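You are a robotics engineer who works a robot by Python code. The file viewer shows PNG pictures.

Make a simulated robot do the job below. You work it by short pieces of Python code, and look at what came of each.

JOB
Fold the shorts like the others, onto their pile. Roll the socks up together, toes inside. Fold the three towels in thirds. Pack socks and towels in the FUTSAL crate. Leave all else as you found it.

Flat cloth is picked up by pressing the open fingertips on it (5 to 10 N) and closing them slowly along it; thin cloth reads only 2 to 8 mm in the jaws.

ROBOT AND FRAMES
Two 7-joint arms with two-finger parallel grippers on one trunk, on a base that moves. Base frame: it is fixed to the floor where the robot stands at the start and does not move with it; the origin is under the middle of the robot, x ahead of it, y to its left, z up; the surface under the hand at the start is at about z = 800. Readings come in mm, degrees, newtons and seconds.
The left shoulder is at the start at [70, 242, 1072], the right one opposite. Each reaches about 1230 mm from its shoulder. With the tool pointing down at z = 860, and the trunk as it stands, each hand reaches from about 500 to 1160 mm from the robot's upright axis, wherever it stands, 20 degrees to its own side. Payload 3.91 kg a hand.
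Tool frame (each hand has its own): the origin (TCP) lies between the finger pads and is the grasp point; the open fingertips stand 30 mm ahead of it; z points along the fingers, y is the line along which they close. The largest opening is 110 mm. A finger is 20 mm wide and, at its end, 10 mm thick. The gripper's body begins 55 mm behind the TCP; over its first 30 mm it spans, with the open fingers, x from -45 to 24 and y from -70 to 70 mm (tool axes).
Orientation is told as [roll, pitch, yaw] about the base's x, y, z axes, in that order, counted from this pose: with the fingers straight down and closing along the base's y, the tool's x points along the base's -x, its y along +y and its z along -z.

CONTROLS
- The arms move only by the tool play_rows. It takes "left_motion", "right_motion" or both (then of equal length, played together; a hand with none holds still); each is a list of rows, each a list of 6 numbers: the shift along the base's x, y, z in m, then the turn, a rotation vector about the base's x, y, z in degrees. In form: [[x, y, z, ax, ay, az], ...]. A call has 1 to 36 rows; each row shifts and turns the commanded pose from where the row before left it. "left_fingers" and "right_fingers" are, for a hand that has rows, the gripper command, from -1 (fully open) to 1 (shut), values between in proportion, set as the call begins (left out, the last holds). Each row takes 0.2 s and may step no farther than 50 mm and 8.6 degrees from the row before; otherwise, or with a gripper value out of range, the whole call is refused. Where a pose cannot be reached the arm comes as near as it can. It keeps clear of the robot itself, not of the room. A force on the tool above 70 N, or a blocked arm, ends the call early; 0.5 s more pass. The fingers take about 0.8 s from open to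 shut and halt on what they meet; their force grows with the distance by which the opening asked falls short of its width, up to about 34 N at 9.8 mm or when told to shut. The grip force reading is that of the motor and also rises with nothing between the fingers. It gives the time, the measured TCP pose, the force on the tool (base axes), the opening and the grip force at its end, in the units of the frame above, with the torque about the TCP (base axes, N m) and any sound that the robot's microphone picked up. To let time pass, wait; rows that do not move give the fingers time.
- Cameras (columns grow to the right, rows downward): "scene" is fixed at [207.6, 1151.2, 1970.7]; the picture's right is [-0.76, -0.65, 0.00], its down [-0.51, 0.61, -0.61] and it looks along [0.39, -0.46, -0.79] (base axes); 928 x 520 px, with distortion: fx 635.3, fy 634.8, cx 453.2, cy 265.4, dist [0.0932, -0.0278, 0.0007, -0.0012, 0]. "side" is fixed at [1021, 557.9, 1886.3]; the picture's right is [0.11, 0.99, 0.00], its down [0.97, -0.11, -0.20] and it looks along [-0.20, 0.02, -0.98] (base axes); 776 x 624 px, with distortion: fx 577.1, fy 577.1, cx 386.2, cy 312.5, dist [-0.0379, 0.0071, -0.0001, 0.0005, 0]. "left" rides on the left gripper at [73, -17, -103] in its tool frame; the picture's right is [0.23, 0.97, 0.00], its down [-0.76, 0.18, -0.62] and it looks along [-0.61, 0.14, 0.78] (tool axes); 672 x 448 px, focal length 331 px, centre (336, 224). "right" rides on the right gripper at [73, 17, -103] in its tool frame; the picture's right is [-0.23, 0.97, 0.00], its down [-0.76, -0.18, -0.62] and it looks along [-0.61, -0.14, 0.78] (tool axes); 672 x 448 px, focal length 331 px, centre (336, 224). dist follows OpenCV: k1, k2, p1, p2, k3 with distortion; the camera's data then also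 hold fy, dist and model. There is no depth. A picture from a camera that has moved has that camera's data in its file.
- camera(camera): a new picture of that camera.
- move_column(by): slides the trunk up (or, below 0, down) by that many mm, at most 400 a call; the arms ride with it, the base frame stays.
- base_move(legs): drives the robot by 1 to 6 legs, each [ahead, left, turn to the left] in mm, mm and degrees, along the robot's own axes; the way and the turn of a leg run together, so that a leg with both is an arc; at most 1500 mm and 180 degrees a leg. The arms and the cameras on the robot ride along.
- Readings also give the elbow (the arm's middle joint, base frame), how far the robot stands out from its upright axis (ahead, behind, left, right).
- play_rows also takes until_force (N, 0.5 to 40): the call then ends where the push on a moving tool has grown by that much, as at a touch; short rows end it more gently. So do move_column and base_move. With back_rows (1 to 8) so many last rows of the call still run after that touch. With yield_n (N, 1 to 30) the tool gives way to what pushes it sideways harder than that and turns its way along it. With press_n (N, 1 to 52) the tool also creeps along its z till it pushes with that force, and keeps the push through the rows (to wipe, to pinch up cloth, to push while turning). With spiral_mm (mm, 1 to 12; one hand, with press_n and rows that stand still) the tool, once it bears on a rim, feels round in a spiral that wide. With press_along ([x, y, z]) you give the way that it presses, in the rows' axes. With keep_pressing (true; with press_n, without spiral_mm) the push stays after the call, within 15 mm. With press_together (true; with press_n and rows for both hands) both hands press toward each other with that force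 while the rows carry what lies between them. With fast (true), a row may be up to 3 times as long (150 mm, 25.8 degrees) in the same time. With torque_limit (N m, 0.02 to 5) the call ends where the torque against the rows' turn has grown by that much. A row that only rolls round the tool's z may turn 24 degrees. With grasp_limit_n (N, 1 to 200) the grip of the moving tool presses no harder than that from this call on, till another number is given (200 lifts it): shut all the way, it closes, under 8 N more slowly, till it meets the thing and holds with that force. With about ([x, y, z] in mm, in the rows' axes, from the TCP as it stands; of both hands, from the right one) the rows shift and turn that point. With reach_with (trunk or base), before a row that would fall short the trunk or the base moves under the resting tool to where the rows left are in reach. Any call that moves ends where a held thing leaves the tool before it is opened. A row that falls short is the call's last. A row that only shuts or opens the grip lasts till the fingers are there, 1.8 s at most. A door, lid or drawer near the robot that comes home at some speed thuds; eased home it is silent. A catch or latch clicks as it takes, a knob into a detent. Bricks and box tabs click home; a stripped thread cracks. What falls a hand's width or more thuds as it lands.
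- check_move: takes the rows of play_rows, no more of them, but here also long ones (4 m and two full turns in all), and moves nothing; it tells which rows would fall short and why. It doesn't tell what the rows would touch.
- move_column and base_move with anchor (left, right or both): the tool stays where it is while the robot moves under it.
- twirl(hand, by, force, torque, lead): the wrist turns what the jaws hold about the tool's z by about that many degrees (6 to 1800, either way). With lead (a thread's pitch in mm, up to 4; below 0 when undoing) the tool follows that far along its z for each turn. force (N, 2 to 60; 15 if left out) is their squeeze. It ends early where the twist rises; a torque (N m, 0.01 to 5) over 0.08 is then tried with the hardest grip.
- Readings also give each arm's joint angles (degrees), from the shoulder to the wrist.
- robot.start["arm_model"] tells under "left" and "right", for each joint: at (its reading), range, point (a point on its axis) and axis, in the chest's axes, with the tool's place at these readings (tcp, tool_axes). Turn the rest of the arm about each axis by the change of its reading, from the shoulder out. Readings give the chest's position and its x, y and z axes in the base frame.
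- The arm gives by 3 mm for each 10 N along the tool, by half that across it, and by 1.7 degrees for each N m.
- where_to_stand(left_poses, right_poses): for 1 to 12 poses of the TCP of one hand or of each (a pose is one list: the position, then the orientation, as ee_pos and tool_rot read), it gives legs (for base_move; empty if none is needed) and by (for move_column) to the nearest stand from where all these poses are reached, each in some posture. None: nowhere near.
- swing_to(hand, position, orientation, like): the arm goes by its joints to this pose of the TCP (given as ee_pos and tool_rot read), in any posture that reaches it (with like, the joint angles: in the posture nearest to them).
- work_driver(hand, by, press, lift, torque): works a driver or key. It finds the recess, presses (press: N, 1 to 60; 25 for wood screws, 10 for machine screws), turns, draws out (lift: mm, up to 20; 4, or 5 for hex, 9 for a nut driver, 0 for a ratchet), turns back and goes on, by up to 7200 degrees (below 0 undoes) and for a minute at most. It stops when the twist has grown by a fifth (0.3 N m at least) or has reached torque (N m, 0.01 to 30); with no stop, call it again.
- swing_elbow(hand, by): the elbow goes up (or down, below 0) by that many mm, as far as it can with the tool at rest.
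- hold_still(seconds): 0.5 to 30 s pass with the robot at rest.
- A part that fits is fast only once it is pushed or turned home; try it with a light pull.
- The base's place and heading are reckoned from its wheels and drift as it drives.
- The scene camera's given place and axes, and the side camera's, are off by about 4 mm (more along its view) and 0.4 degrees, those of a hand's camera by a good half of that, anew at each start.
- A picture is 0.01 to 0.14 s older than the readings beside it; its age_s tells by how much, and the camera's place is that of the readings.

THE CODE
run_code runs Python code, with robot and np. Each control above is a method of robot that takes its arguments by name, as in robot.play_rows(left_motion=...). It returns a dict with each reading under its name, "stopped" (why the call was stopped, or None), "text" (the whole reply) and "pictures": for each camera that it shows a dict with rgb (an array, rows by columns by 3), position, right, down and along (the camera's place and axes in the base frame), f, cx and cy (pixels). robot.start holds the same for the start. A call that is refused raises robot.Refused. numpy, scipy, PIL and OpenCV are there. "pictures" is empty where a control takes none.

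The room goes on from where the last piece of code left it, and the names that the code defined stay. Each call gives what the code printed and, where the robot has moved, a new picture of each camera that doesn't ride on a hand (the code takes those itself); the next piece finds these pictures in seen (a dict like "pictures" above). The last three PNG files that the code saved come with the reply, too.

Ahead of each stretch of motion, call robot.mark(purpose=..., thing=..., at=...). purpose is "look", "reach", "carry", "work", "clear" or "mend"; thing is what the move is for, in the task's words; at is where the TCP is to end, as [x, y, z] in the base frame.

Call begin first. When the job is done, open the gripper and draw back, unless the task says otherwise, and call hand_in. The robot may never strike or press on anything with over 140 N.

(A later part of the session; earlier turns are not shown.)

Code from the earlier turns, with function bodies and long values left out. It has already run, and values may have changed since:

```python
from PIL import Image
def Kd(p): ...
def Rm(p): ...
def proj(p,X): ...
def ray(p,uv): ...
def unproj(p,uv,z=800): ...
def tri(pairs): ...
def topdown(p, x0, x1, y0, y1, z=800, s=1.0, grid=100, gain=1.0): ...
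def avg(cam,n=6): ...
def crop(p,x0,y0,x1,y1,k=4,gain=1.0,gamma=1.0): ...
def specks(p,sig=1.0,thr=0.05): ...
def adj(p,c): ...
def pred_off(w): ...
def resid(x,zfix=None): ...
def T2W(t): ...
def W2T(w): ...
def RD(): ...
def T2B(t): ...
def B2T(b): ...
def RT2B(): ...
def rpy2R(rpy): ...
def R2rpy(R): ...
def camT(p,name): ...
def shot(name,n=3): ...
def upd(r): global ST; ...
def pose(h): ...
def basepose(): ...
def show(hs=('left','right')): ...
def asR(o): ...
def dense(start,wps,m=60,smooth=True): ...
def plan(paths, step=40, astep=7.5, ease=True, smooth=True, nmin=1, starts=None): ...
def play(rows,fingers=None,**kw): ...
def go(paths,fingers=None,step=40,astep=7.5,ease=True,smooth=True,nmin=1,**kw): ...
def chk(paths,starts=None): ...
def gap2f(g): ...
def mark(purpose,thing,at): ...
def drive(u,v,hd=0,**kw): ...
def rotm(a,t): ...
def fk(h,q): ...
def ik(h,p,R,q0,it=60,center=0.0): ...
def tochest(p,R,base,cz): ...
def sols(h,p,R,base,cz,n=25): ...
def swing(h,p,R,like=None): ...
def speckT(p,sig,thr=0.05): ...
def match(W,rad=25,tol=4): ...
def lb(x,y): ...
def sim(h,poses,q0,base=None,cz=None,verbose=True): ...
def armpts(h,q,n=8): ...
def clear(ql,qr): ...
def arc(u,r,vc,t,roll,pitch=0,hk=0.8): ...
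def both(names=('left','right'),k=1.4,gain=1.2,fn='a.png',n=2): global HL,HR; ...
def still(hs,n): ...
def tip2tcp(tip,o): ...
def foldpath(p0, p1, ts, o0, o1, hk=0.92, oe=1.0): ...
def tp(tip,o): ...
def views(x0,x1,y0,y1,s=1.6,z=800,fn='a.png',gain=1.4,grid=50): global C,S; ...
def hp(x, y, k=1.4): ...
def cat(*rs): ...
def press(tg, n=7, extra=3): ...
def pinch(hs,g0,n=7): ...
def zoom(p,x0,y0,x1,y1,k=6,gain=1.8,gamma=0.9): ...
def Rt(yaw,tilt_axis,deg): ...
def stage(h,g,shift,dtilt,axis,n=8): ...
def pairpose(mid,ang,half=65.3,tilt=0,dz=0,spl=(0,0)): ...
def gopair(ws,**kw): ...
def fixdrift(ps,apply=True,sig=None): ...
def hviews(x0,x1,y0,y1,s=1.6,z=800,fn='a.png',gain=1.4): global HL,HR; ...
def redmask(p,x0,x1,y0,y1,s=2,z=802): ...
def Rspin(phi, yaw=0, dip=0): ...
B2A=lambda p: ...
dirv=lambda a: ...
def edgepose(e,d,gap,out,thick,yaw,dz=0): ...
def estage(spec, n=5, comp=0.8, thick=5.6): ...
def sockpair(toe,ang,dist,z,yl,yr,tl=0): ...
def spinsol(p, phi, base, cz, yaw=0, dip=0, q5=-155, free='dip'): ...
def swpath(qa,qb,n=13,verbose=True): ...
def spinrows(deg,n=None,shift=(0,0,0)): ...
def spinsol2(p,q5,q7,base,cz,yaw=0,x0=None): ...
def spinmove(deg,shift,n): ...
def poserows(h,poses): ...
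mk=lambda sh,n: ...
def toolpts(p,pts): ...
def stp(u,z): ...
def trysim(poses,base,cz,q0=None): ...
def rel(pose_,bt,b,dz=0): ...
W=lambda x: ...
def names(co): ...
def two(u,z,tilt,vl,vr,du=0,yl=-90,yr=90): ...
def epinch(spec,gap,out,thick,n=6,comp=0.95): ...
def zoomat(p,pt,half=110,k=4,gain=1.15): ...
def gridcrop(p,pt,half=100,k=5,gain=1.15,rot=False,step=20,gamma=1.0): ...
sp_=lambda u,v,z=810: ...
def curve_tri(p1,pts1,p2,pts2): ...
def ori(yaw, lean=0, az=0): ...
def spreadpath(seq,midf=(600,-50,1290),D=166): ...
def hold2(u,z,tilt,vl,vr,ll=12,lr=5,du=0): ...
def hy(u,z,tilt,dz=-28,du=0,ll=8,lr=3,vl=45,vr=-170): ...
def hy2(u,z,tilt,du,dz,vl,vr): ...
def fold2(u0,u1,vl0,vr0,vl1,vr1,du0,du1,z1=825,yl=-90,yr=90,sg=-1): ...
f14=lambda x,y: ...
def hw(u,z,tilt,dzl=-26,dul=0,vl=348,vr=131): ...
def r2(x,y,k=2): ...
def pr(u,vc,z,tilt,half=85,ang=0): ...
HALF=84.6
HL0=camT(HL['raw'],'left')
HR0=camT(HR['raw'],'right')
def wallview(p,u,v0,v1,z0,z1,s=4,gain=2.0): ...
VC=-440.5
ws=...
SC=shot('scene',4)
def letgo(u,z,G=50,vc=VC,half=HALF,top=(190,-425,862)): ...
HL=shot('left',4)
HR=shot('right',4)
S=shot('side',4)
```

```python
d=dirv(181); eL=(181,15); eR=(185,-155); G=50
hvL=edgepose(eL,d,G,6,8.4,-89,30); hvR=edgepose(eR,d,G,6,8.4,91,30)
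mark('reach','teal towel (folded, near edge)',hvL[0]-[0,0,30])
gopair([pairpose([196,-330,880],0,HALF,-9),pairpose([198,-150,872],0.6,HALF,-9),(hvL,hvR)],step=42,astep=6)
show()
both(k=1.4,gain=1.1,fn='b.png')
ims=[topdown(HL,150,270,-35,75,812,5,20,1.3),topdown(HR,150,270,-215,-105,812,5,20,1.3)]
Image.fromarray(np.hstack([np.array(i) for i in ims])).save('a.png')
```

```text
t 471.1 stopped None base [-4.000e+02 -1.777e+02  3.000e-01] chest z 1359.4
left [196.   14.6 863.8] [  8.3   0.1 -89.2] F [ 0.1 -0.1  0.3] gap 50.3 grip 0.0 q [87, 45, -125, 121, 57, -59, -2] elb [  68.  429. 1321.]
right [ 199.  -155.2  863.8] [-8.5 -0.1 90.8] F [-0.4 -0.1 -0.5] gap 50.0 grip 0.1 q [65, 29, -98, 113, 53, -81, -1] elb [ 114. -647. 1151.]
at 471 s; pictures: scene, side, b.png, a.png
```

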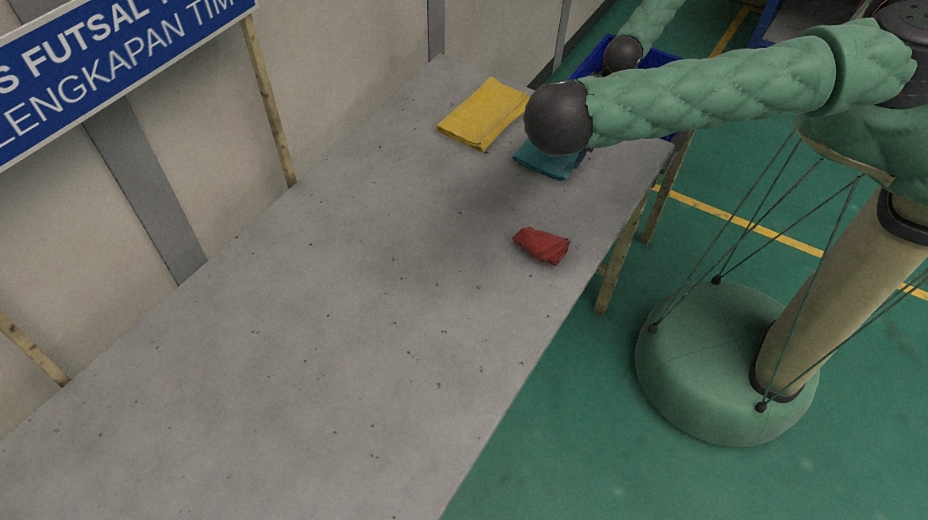

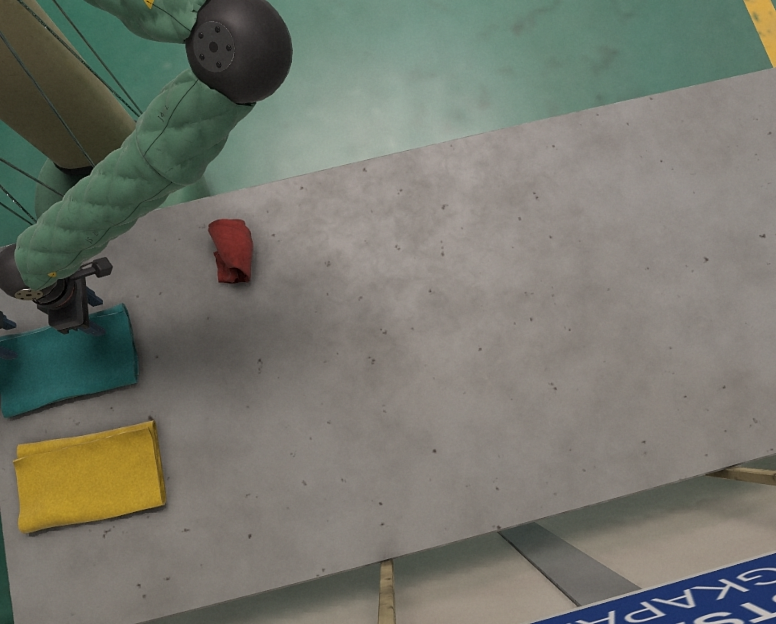

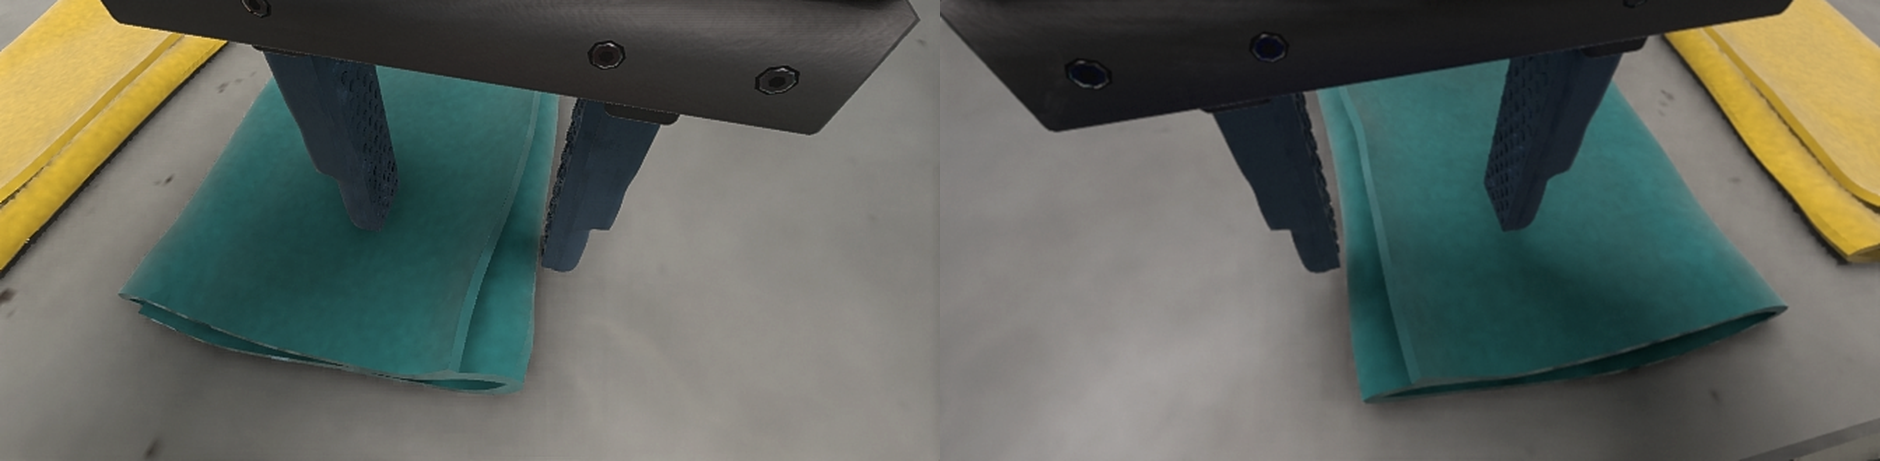

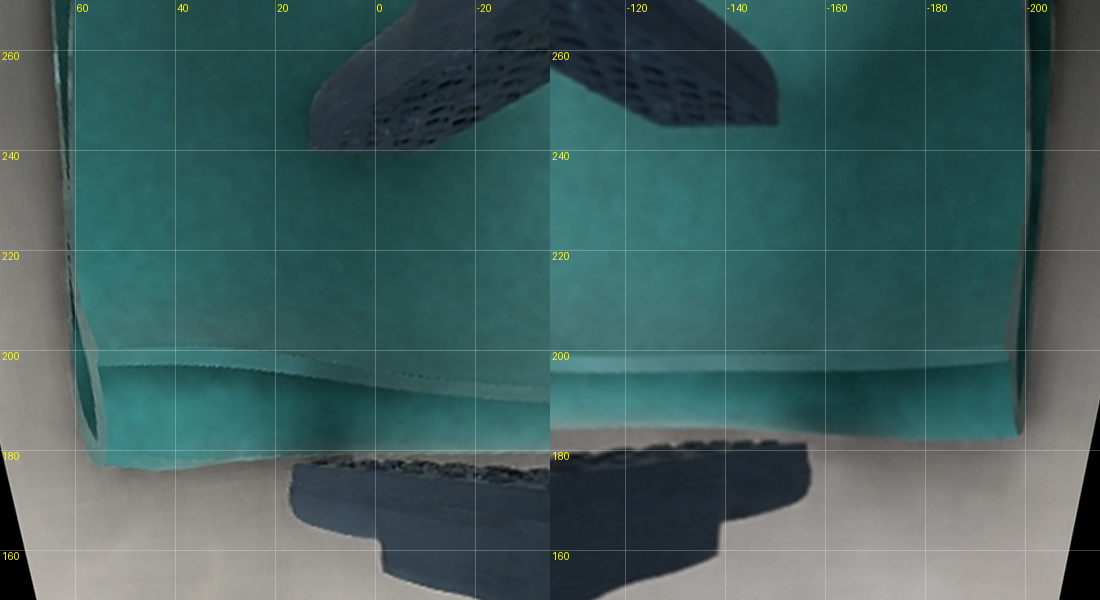

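```python
eL=(179.5,15); eR=(184,-155)
epinch({'left':(eL,d,-89),'right':(eR,d,91)},G,6,8.4)
def close2(gain=1.4):
    global HL,HR
    HR=shot('right',4); HL=shot('left',4)
    a=np.hstack([np.array(crop(HL,230,30,560,260,2.8,gain).rotate(180)),np.array(crop(HR,112,30,442,260,2.8,gain).rotate(180))])
    Image.fromarray(a).save('b.png')
close2(1.6)
```

```text
t 472.5 stopped None base [-4.000e+02 -1.777e+02  3.000e-01] chest z 1359.4
left [195.   14.7 834.9] [  8.4   0.  -88.8] F [2.3 0.2 8.1] gap 50.0 grip 0.0 q [85, 44, -125, 119, 55, -58, -1] elb [  71.  424. 1301.]
right [ 199.6 -154.7  834.8] [-8.4  0.1 91.3] F [-1.7 -2.9 10.6] gap 50.0 grip 0.2 q [64, 28, -99, 111, 51, -79, -2] elb [ 109. -641. 1136.]
t 474.9 stopped None base [-4.000e+02 -1.777e+02  3.000e-01] chest z 1359.5
left [209.5  15.1 835.8] [ 14.4  -0.3 -89. ] F [-0.4 -1.5  6.1] gap 10.4 grip 33.0 q [84, 45, -124, 119, 47, -59, 3] elb [  66.  427. 1294.]
right [ 214.6 -153.3  836.2] [-14.    0.1  91.4] F [-0.2  0.1  7.3] gap 8.9 grip 34.3 q [64, 28, -99, 111, 45, -79, -1] elb [ 110. -642. 1137.]
at 475 s; pictures: scene, side, b.png
```

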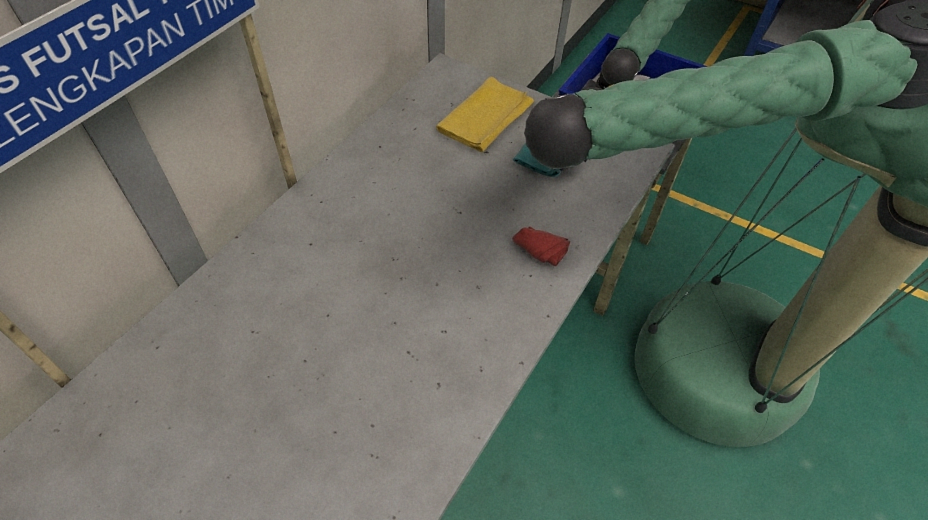

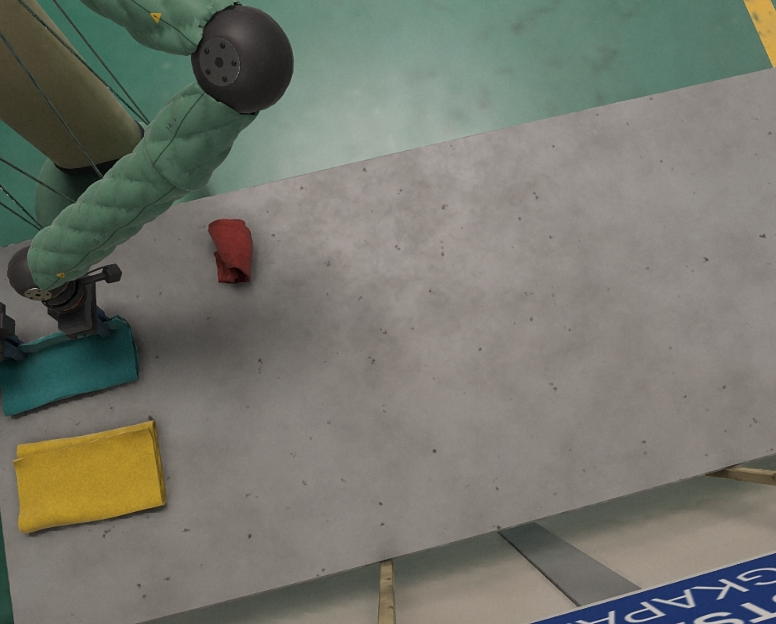

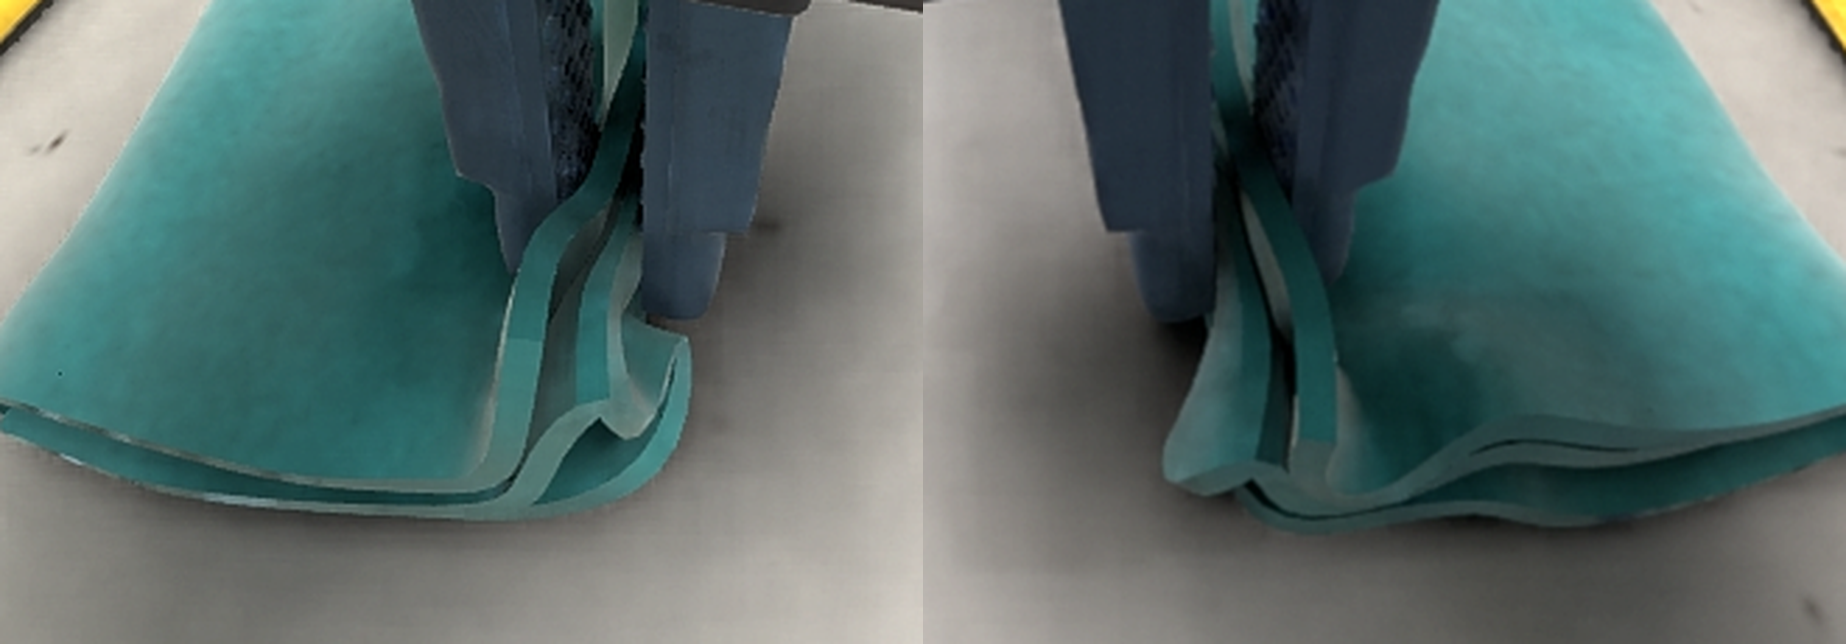

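```python
HALF=84.2; VC=-437
ws=[pairpose([228,-69,840],1.7,HALF,-12),pairpose([255,-70,900],1.5,HALF,-8),pairpose([298,-76,952],1,HALF,-3),pairpose([312,-140,988],0,HALF,0),pairpose([311,-330,988],0,HALF,0),pairpose([309,-422,970],0,HALF,0),pairpose([309,VC,925],0,HALF,-1),pairpose([319,VC,864],0,HALF,-4)]
mark('carry','teal towel (into the FUTSAL crate)',pairpose([220,VC,738],0,HALF,-18)[0][0])
gopair(ws,step=31,astep=6)
show()
def look2(z,gain=1.2,u0=150):
    global HL,HR
    HL=shot('left',4); HR=shot('right',4)
    Image.fromarray(np.hstack([np.array(crop(HL,0,0,672,330,1.4,gain).rotate(180)),np.array(crop(HR,0,0,672,330,1.4,gain).rotate(180))])).save('b.png')
    Image.fromarray(np.hstack([np.array(topdown(p,u0,400,-620,-260,z,2.4,50,gain)) for p in (HL,HR)])).save('a.png')
look2(725)
```

```text
t 479.8 stopped None base [-4.000e+02 -1.778e+02  3.000e-01] chest z 1359.8
left [ 316.8 -354.5  891.9] [  3.4   0.2 -90. ] F [ 0.2 -2.3 -0.1] gap 9.6 grip 31.0 q [86, 6, -116, 88, 82, -64, -4] elb [ 208.   90. 1311.]
right [ 316.6 -523.9  890.5] [-3.9 -0.1 89.7] F [-0.6  2.4 -1. ] gap 8.1 grip 32.9 q [67, 59, -90, 106, 69, -71, -39] elb [ -43. -862. 1237.]
at 481 s; pictures: scene, side, b.png, a.png
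```

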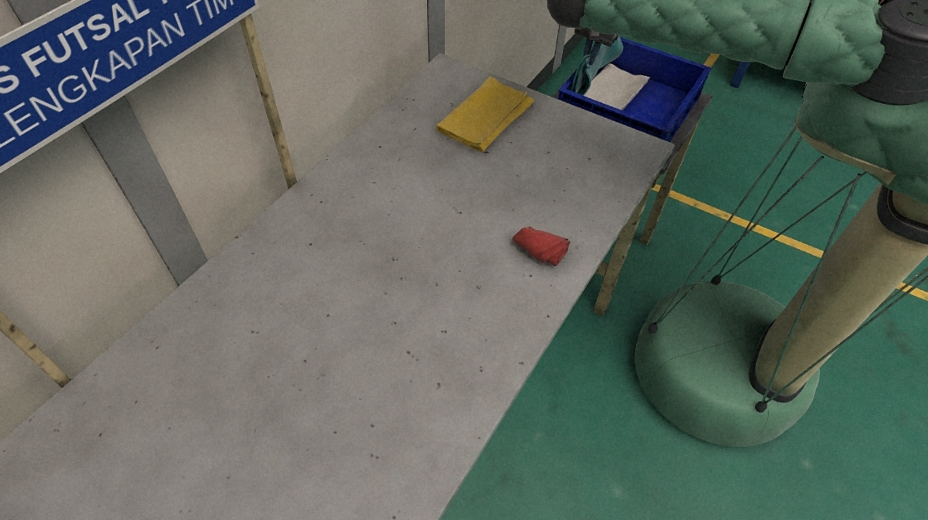

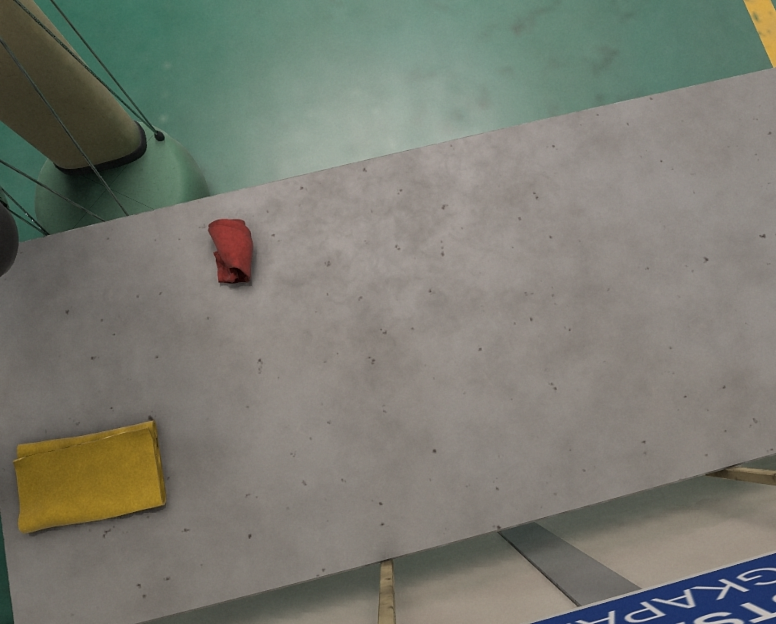

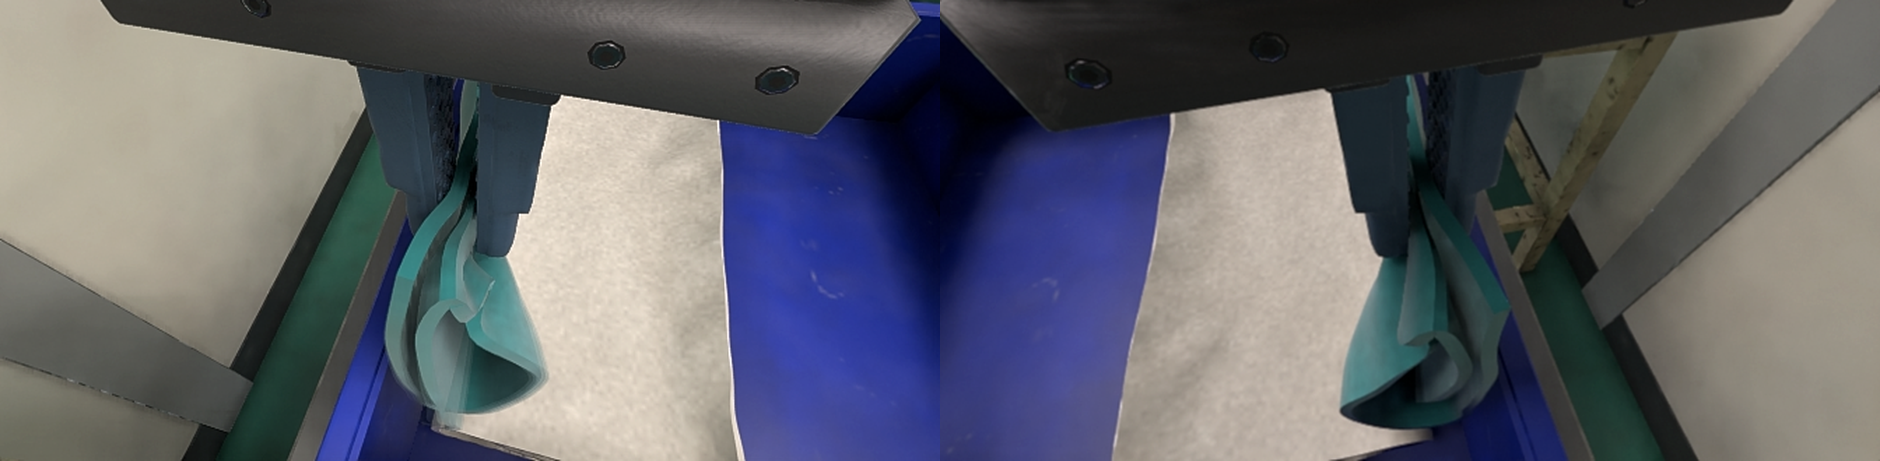

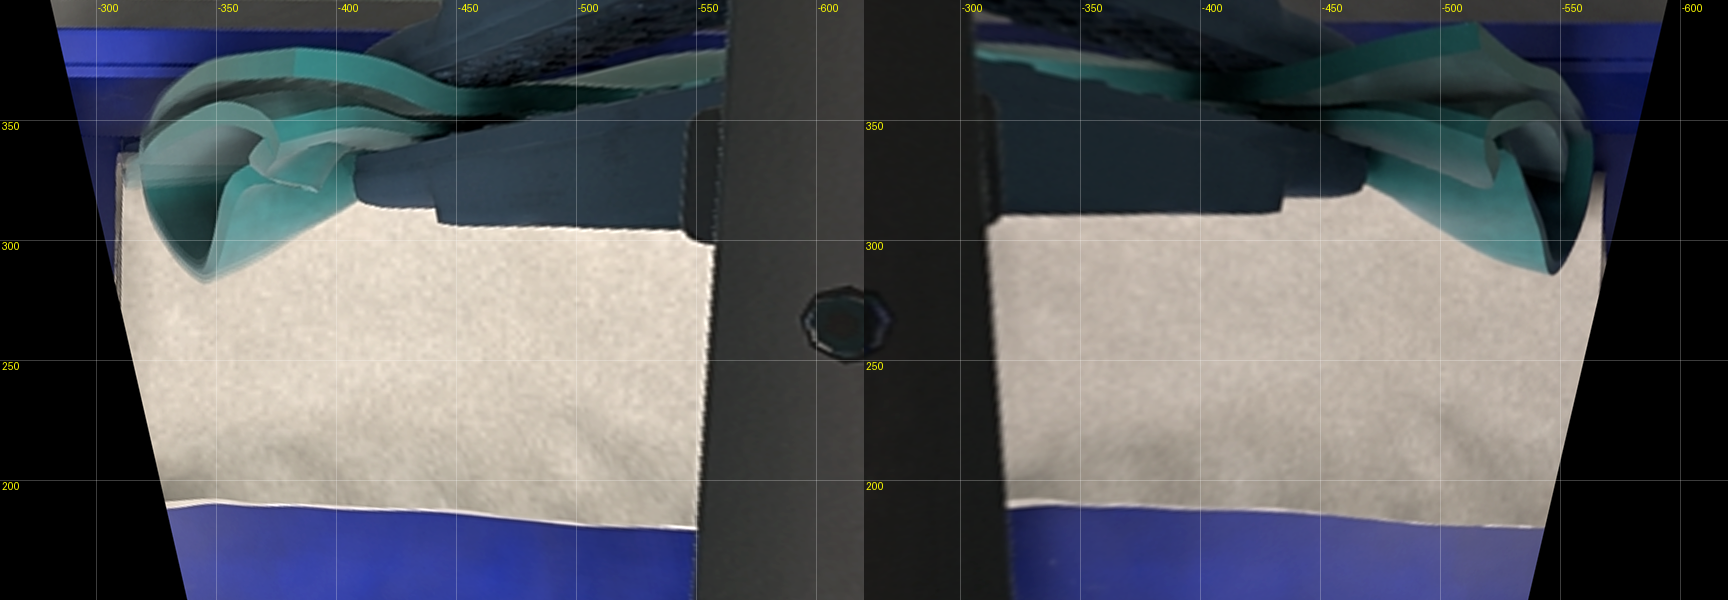

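```python
HALF=83.8
ws=[pairpose([316,VC,843],0,HALF,-6),pairpose([290,VC,827],0,HALF,-10),pairpose([258,VC,804],0,HALF,-14),pairpose([232,VC,773],0,HALF,-17),pairpose([218,VC,739],0,HALF,-18)]
gopair(ws,step=18,astep=5)
show()
look2(735,1.3)
```

```text
t 484.9 stopped None base [-4.000e+02 -1.777e+02  3.000e-01] chest z 1359.2
left [ 208.2 -352.4  768.5] [ 18.1   0.  -90.2] F [-0.1 -1.2  0.7] gap 9.2 grip 29.4 q [80, 2, -126, 97, 52, -62, 24] elb [ 197.   56. 1244.]
right [ 208.2 -520.6  767.9] [-18.    0.   89.9] F [-0.1  1.5 -0.1] gap 8.1 grip 33.1 q [53, 63, -95, 114, 38, -56, -20] elb [-107. -882. 1190.]
at 485 s; pictures: scene, side, b.png, a.png
```

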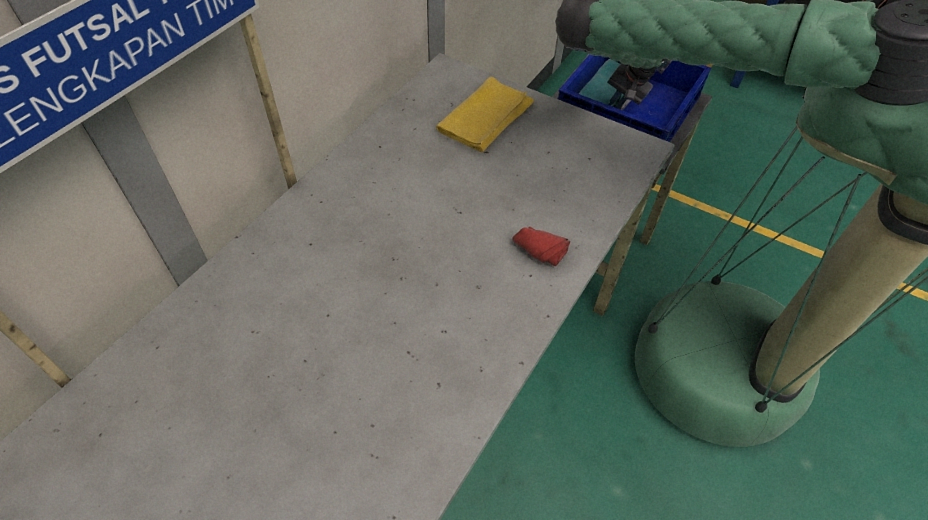

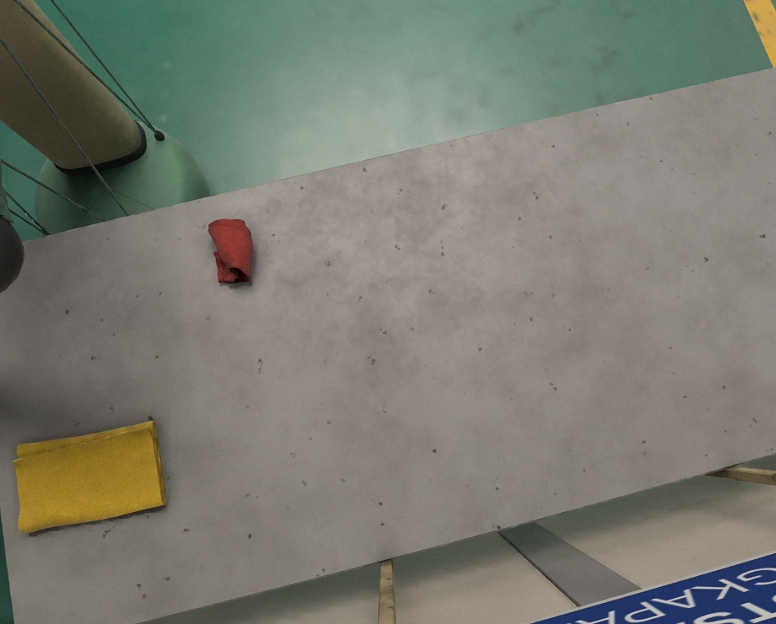

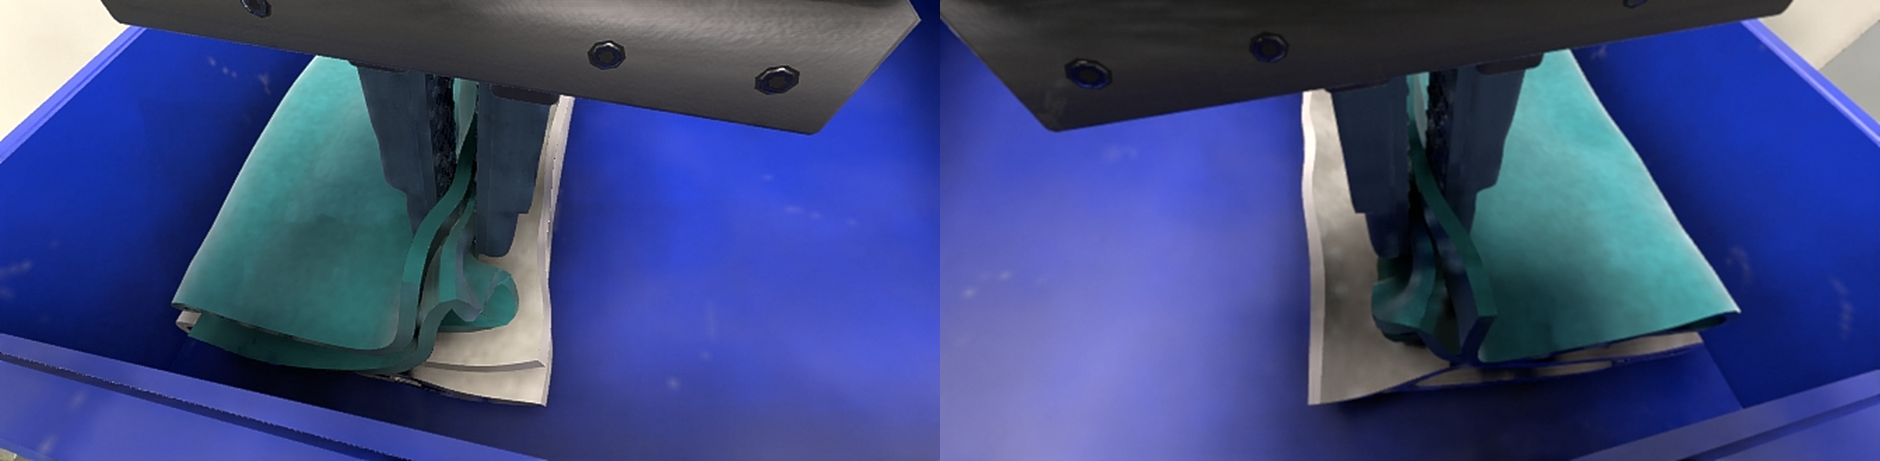

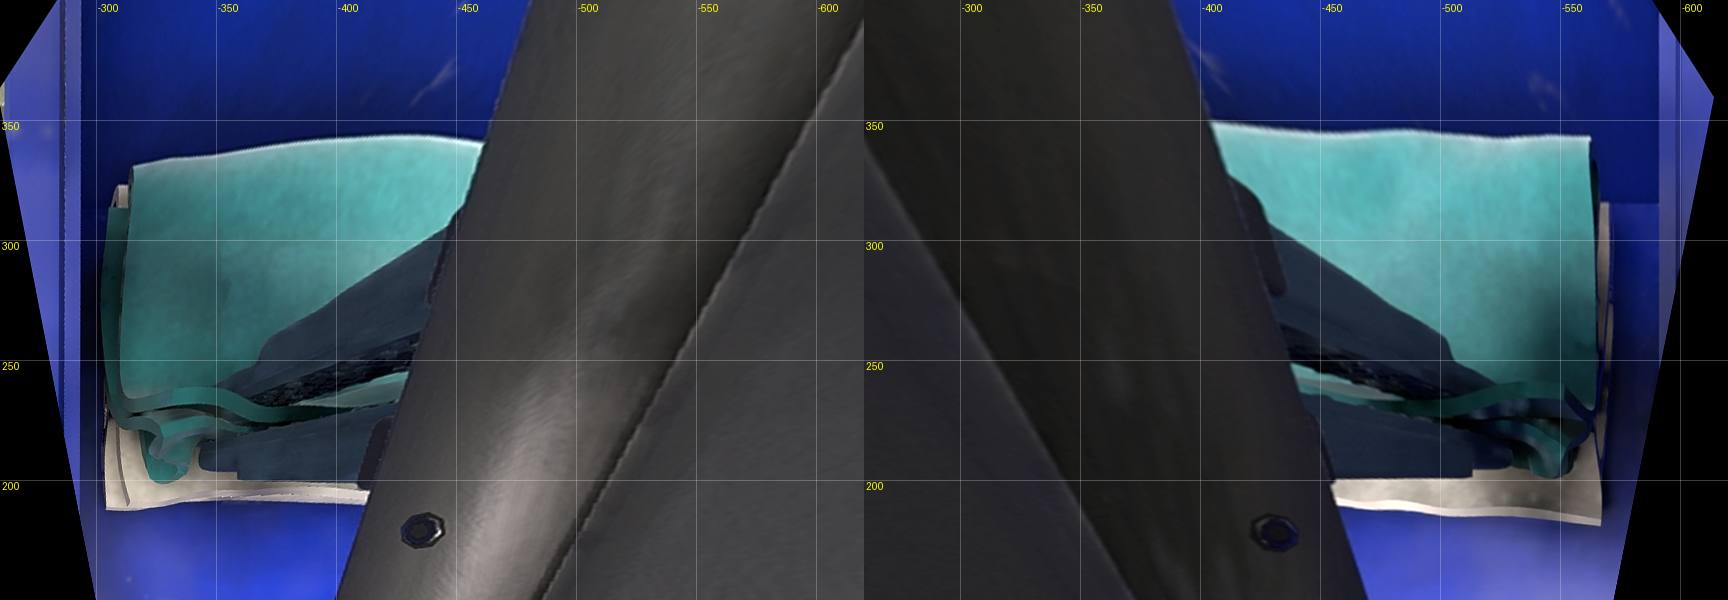

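```python
mark('clear','teal towel',pairpose([200,-422,872],0,HALF,-9)[0][0])
letgo(218,741,52,VC,HALF,top=(200,-422,872))
show()
look2(740,1.3,120)
```

```text
t 487.8 stopped None base [-4.000e+02 -1.777e+02  3.000e-01] chest z 1358.7
left [ 195.3 -336.4  900.3] [  9.2   0.3 -89.8] F [ 0.4 -0.2  0.5] gap 51.4 grip 0.1 q [89, 8, -119, 106, 69, -65, 16] elb [ 208.  106. 1329.]
right [ 196.  -504.3  902.1] [-9.2  0.  89.8] F [-0.7  0.  -0.7] gap 52.2 grip 0.1 q [63, 66, -91, 123, 57, -70, -26] elb [-108. -900. 1244.]
at 488 s; pictures: scene, side, b.png, a.png
```

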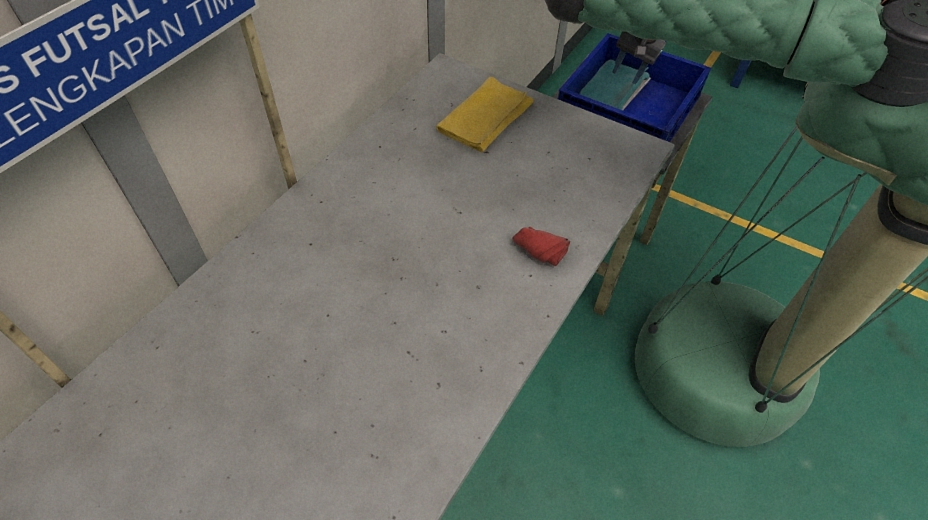

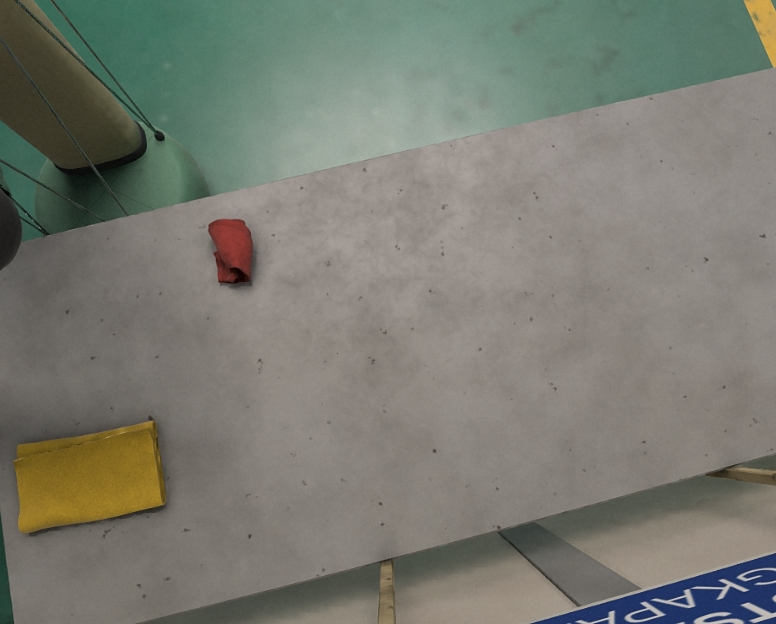

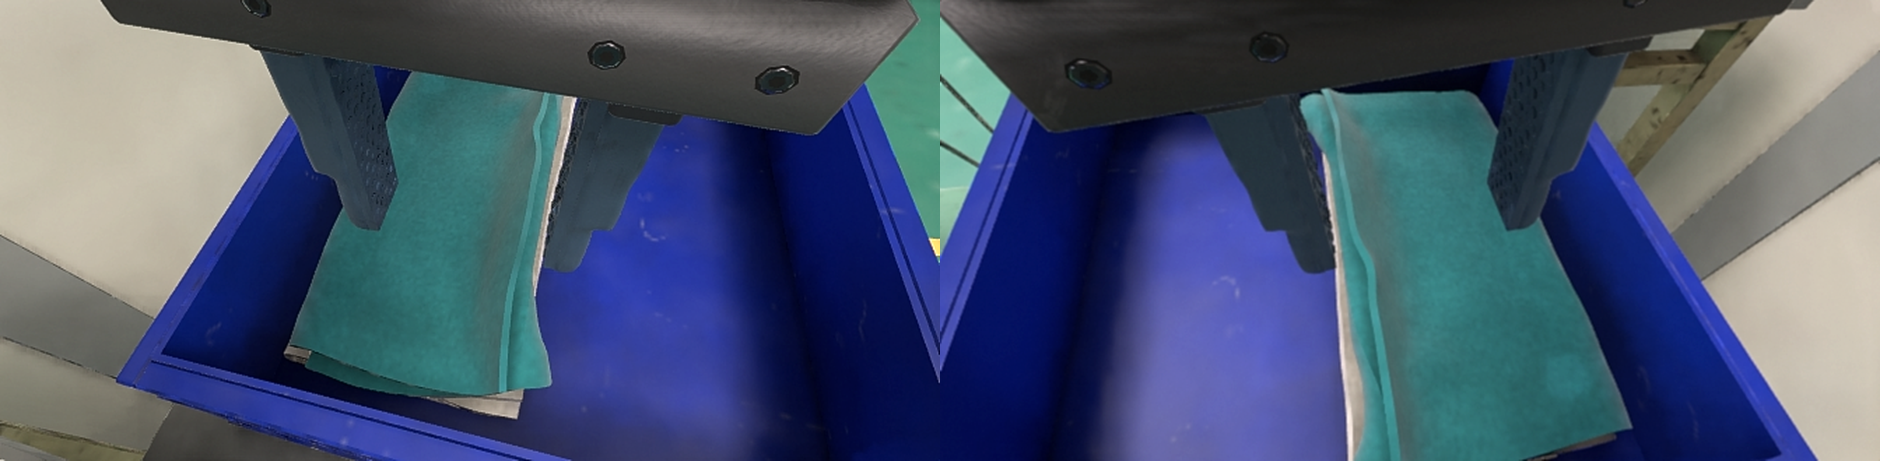

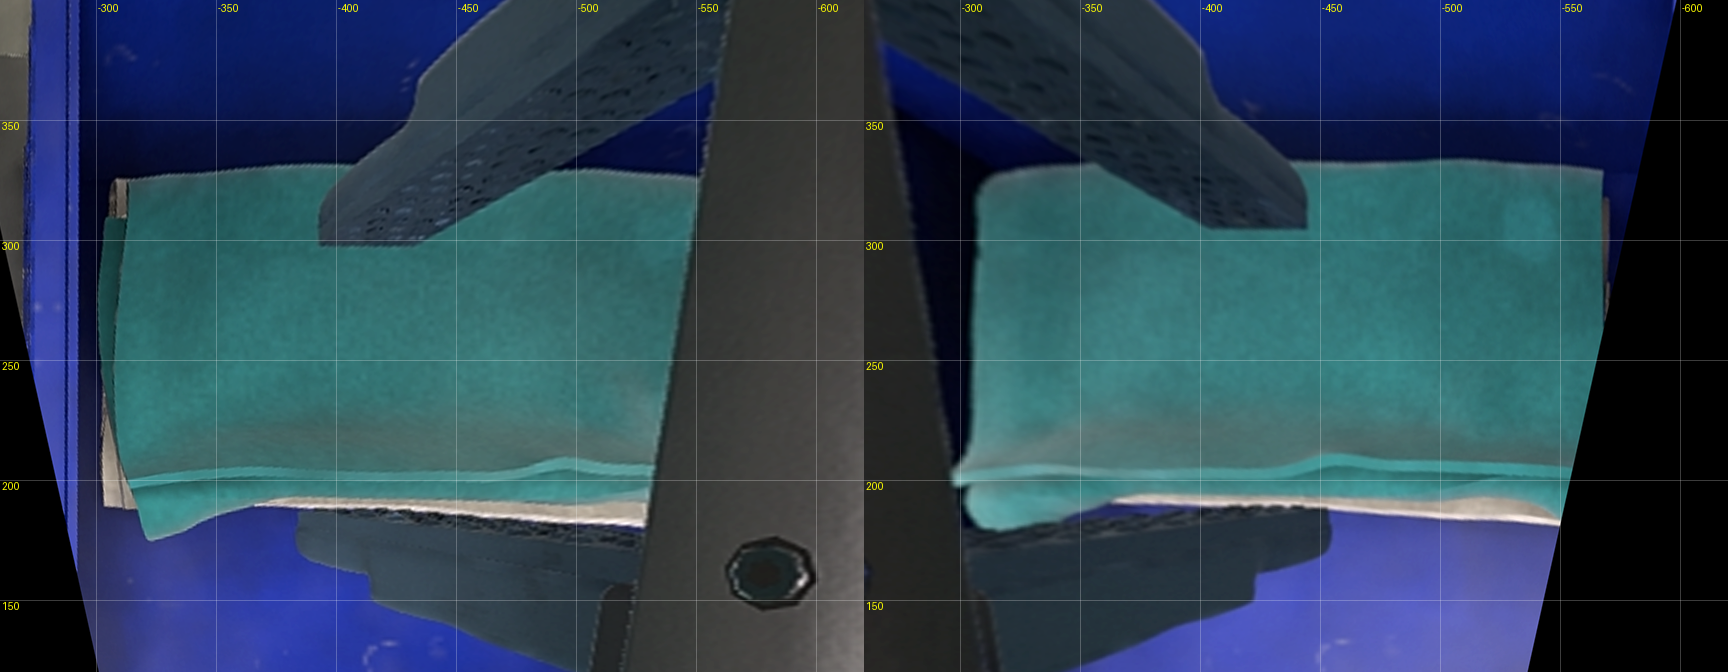

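```python
SC=shot('scene',8)
gridcrop(SC,(230,-440,760),50,10,1.3,False,gamma=0.9).save('a.png')
HL=shot('left',6); HR=shot('right',6)
a=np.hstack([np.array(crop(HL,250,10,490,290,3.4,1.6).rotate(180)),np.array(crop(HR,170,0,430,280,3.4,1.6).rotate(180))])
Image.fromarray(a).save('b.png')
```

```text
at 488 s; pictures: a.png, b.png
```

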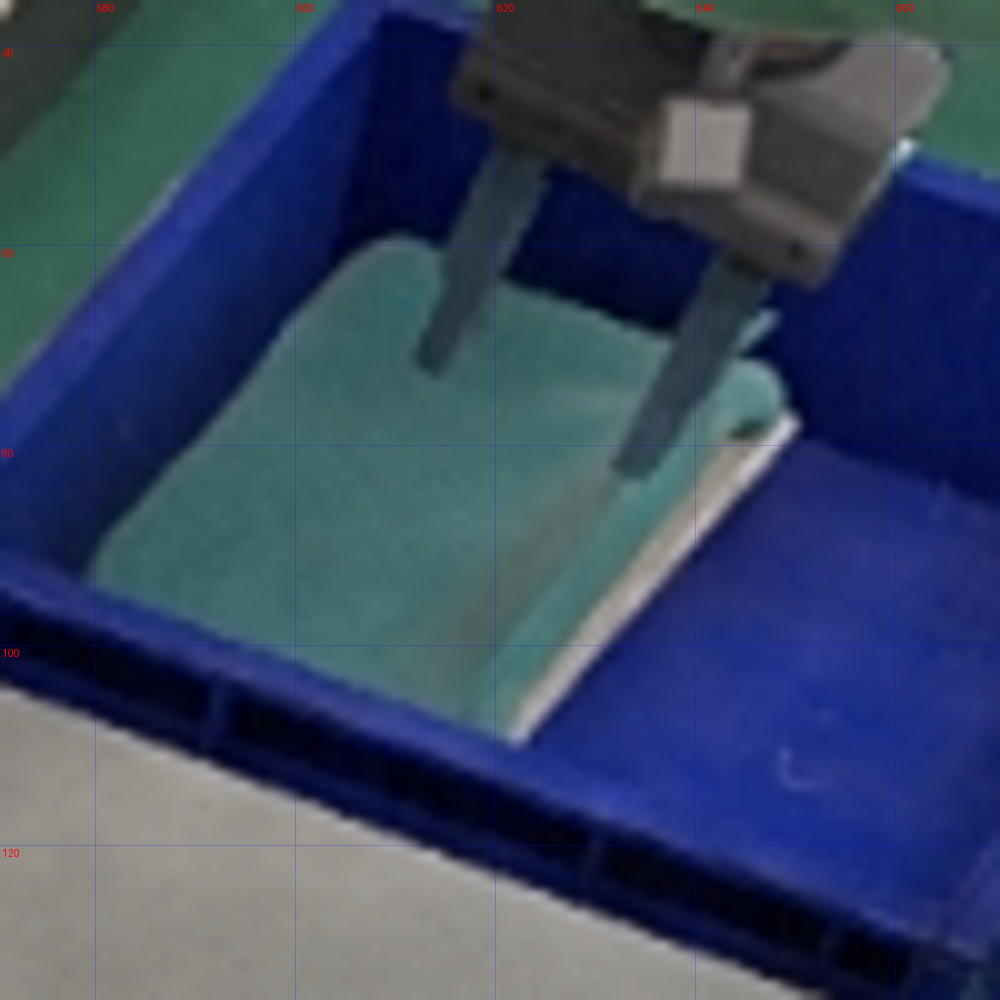

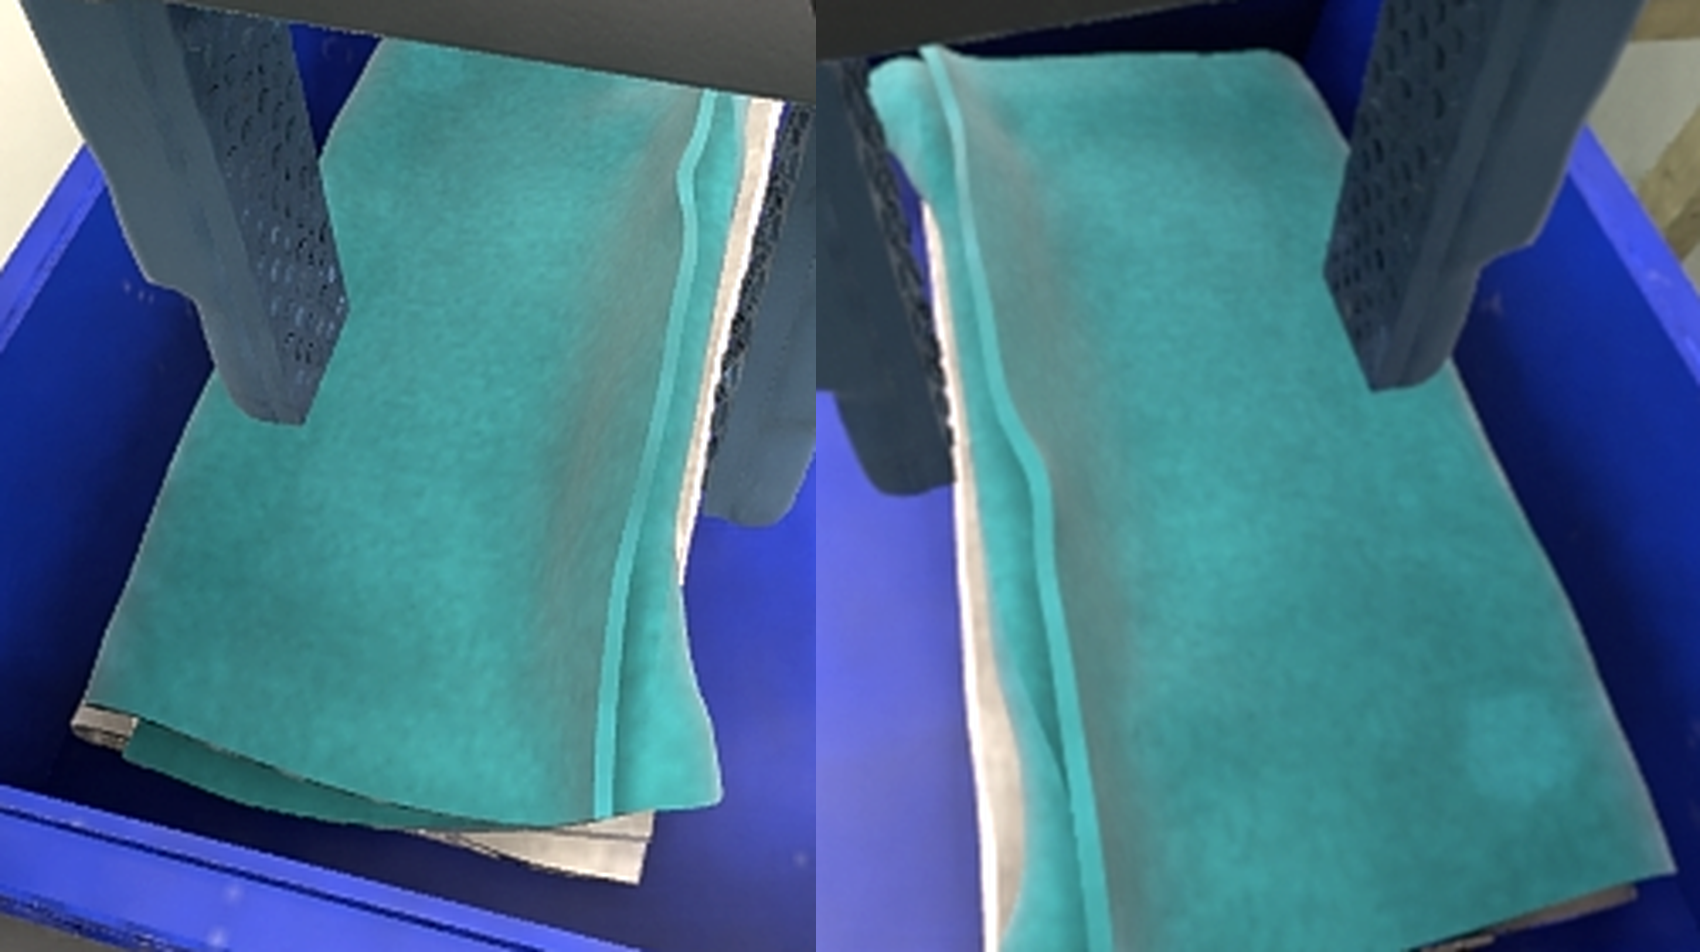

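```python
from scipy.ndimage import gaussian_filter, uniform_filter
def sweep(pa,pb,u0,u1,v0,v1,zs,s=1.0,win=(9,21)):
    best=None; sc=[]
    for z in zs:
        ims=[np.array(topdown(p,u0,u1,v0,v1,z,s,0,1.0)).astype(float).mean(2) for p in (pa,pb)]
        hp=[gaussian_filter(i,0.9)-gaussian_filter(i,4) for i in ims]
        n=uniform_filter(hp[0]*hp[1],win)/np.sqrt((uniform_filter(hp[0]**2,win)+1e-3)*(uniform_filter(hp[1]**2,win)+1e-3))
        sc.append(n)
    return np.array(sc)
zs=np.arange(715,790,1.0)
sc=sweep(HL,HR,170,350,-540,-320,zs,1.0,(7,61))
for v in (-360,-400,-440,-480):
    j=-320-v
    print(v,[(u,int(zs[sc[:,350-u,j].argmax()]),round(sc[:,350-u,j].max(),2)) for u in (195,200,205,212,220,230,245,260,280,300,315)])
```

```text
-360 [(195, 760, np.float64(0.82)), (200, 759, np.float64(0.81)), (205, 755, np.float64(0.72)), (212, 728, np.float64(0.83)), (220, 743, np.float64(0.39)), (230, 739, np.float64(0.33)), (245, 738, np.float64(0.62)), (260, 737, np.float64(0.37)), (280, 737, np.float64(0.46)), (300, 724, np.float64(0.35)), (315, 773, np.float64(0.91))]
-400 [(195, 726, np.float64(0.89)), (200, 738, np.float64(0.85)), (205, 768, np.float64(0.83)), (212, 729, np.float64(0.79)), (220, 715, np.float64(0.31)), (230, 776, np.float64(0.33)), (245, 737, np.float64(0.49)), (260, 736, np.float64(0.46)), (280, 737, np.float64(0.32)), (300, 782, np.float64(0.67)), (315, 773, np.float64(0.63))]
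-440 [(195, 722, np.float64(0.87)), (200, 716, np.float64(0.79)), (205, 788, np.float64(0.74)), (212, 771, np.float64(0.52)), (220, 766, np.float64(0.25)), (230, 753, np.float64(0.37)), (245, 736, np.float64(0.31)), (260, 736, np.float64(0.36)), (280, 772, np.float64(0.28)), (300, 780, np.float64(0.25)), (315, 727, np.float64(0.06))]
-480 [(195, 715, np.float64(0.81)), (200, 715, np.float64(0.71)), (205, 753, np.float64(0.34)), (212, 750, np.float64(0.71)), (220, 736, np.float64(0.42)), (230, 716, np.float64(0.39)), (245, 722, np.float64(0.33)), (260, 719, np.float64(0.33)), (280, 736, np.float64(0.31)), (300, 749, np.float64(0.57)), (315, 773, np.float64(0.54))]
at 488 s; pictures: none, as the robot has not moved
```

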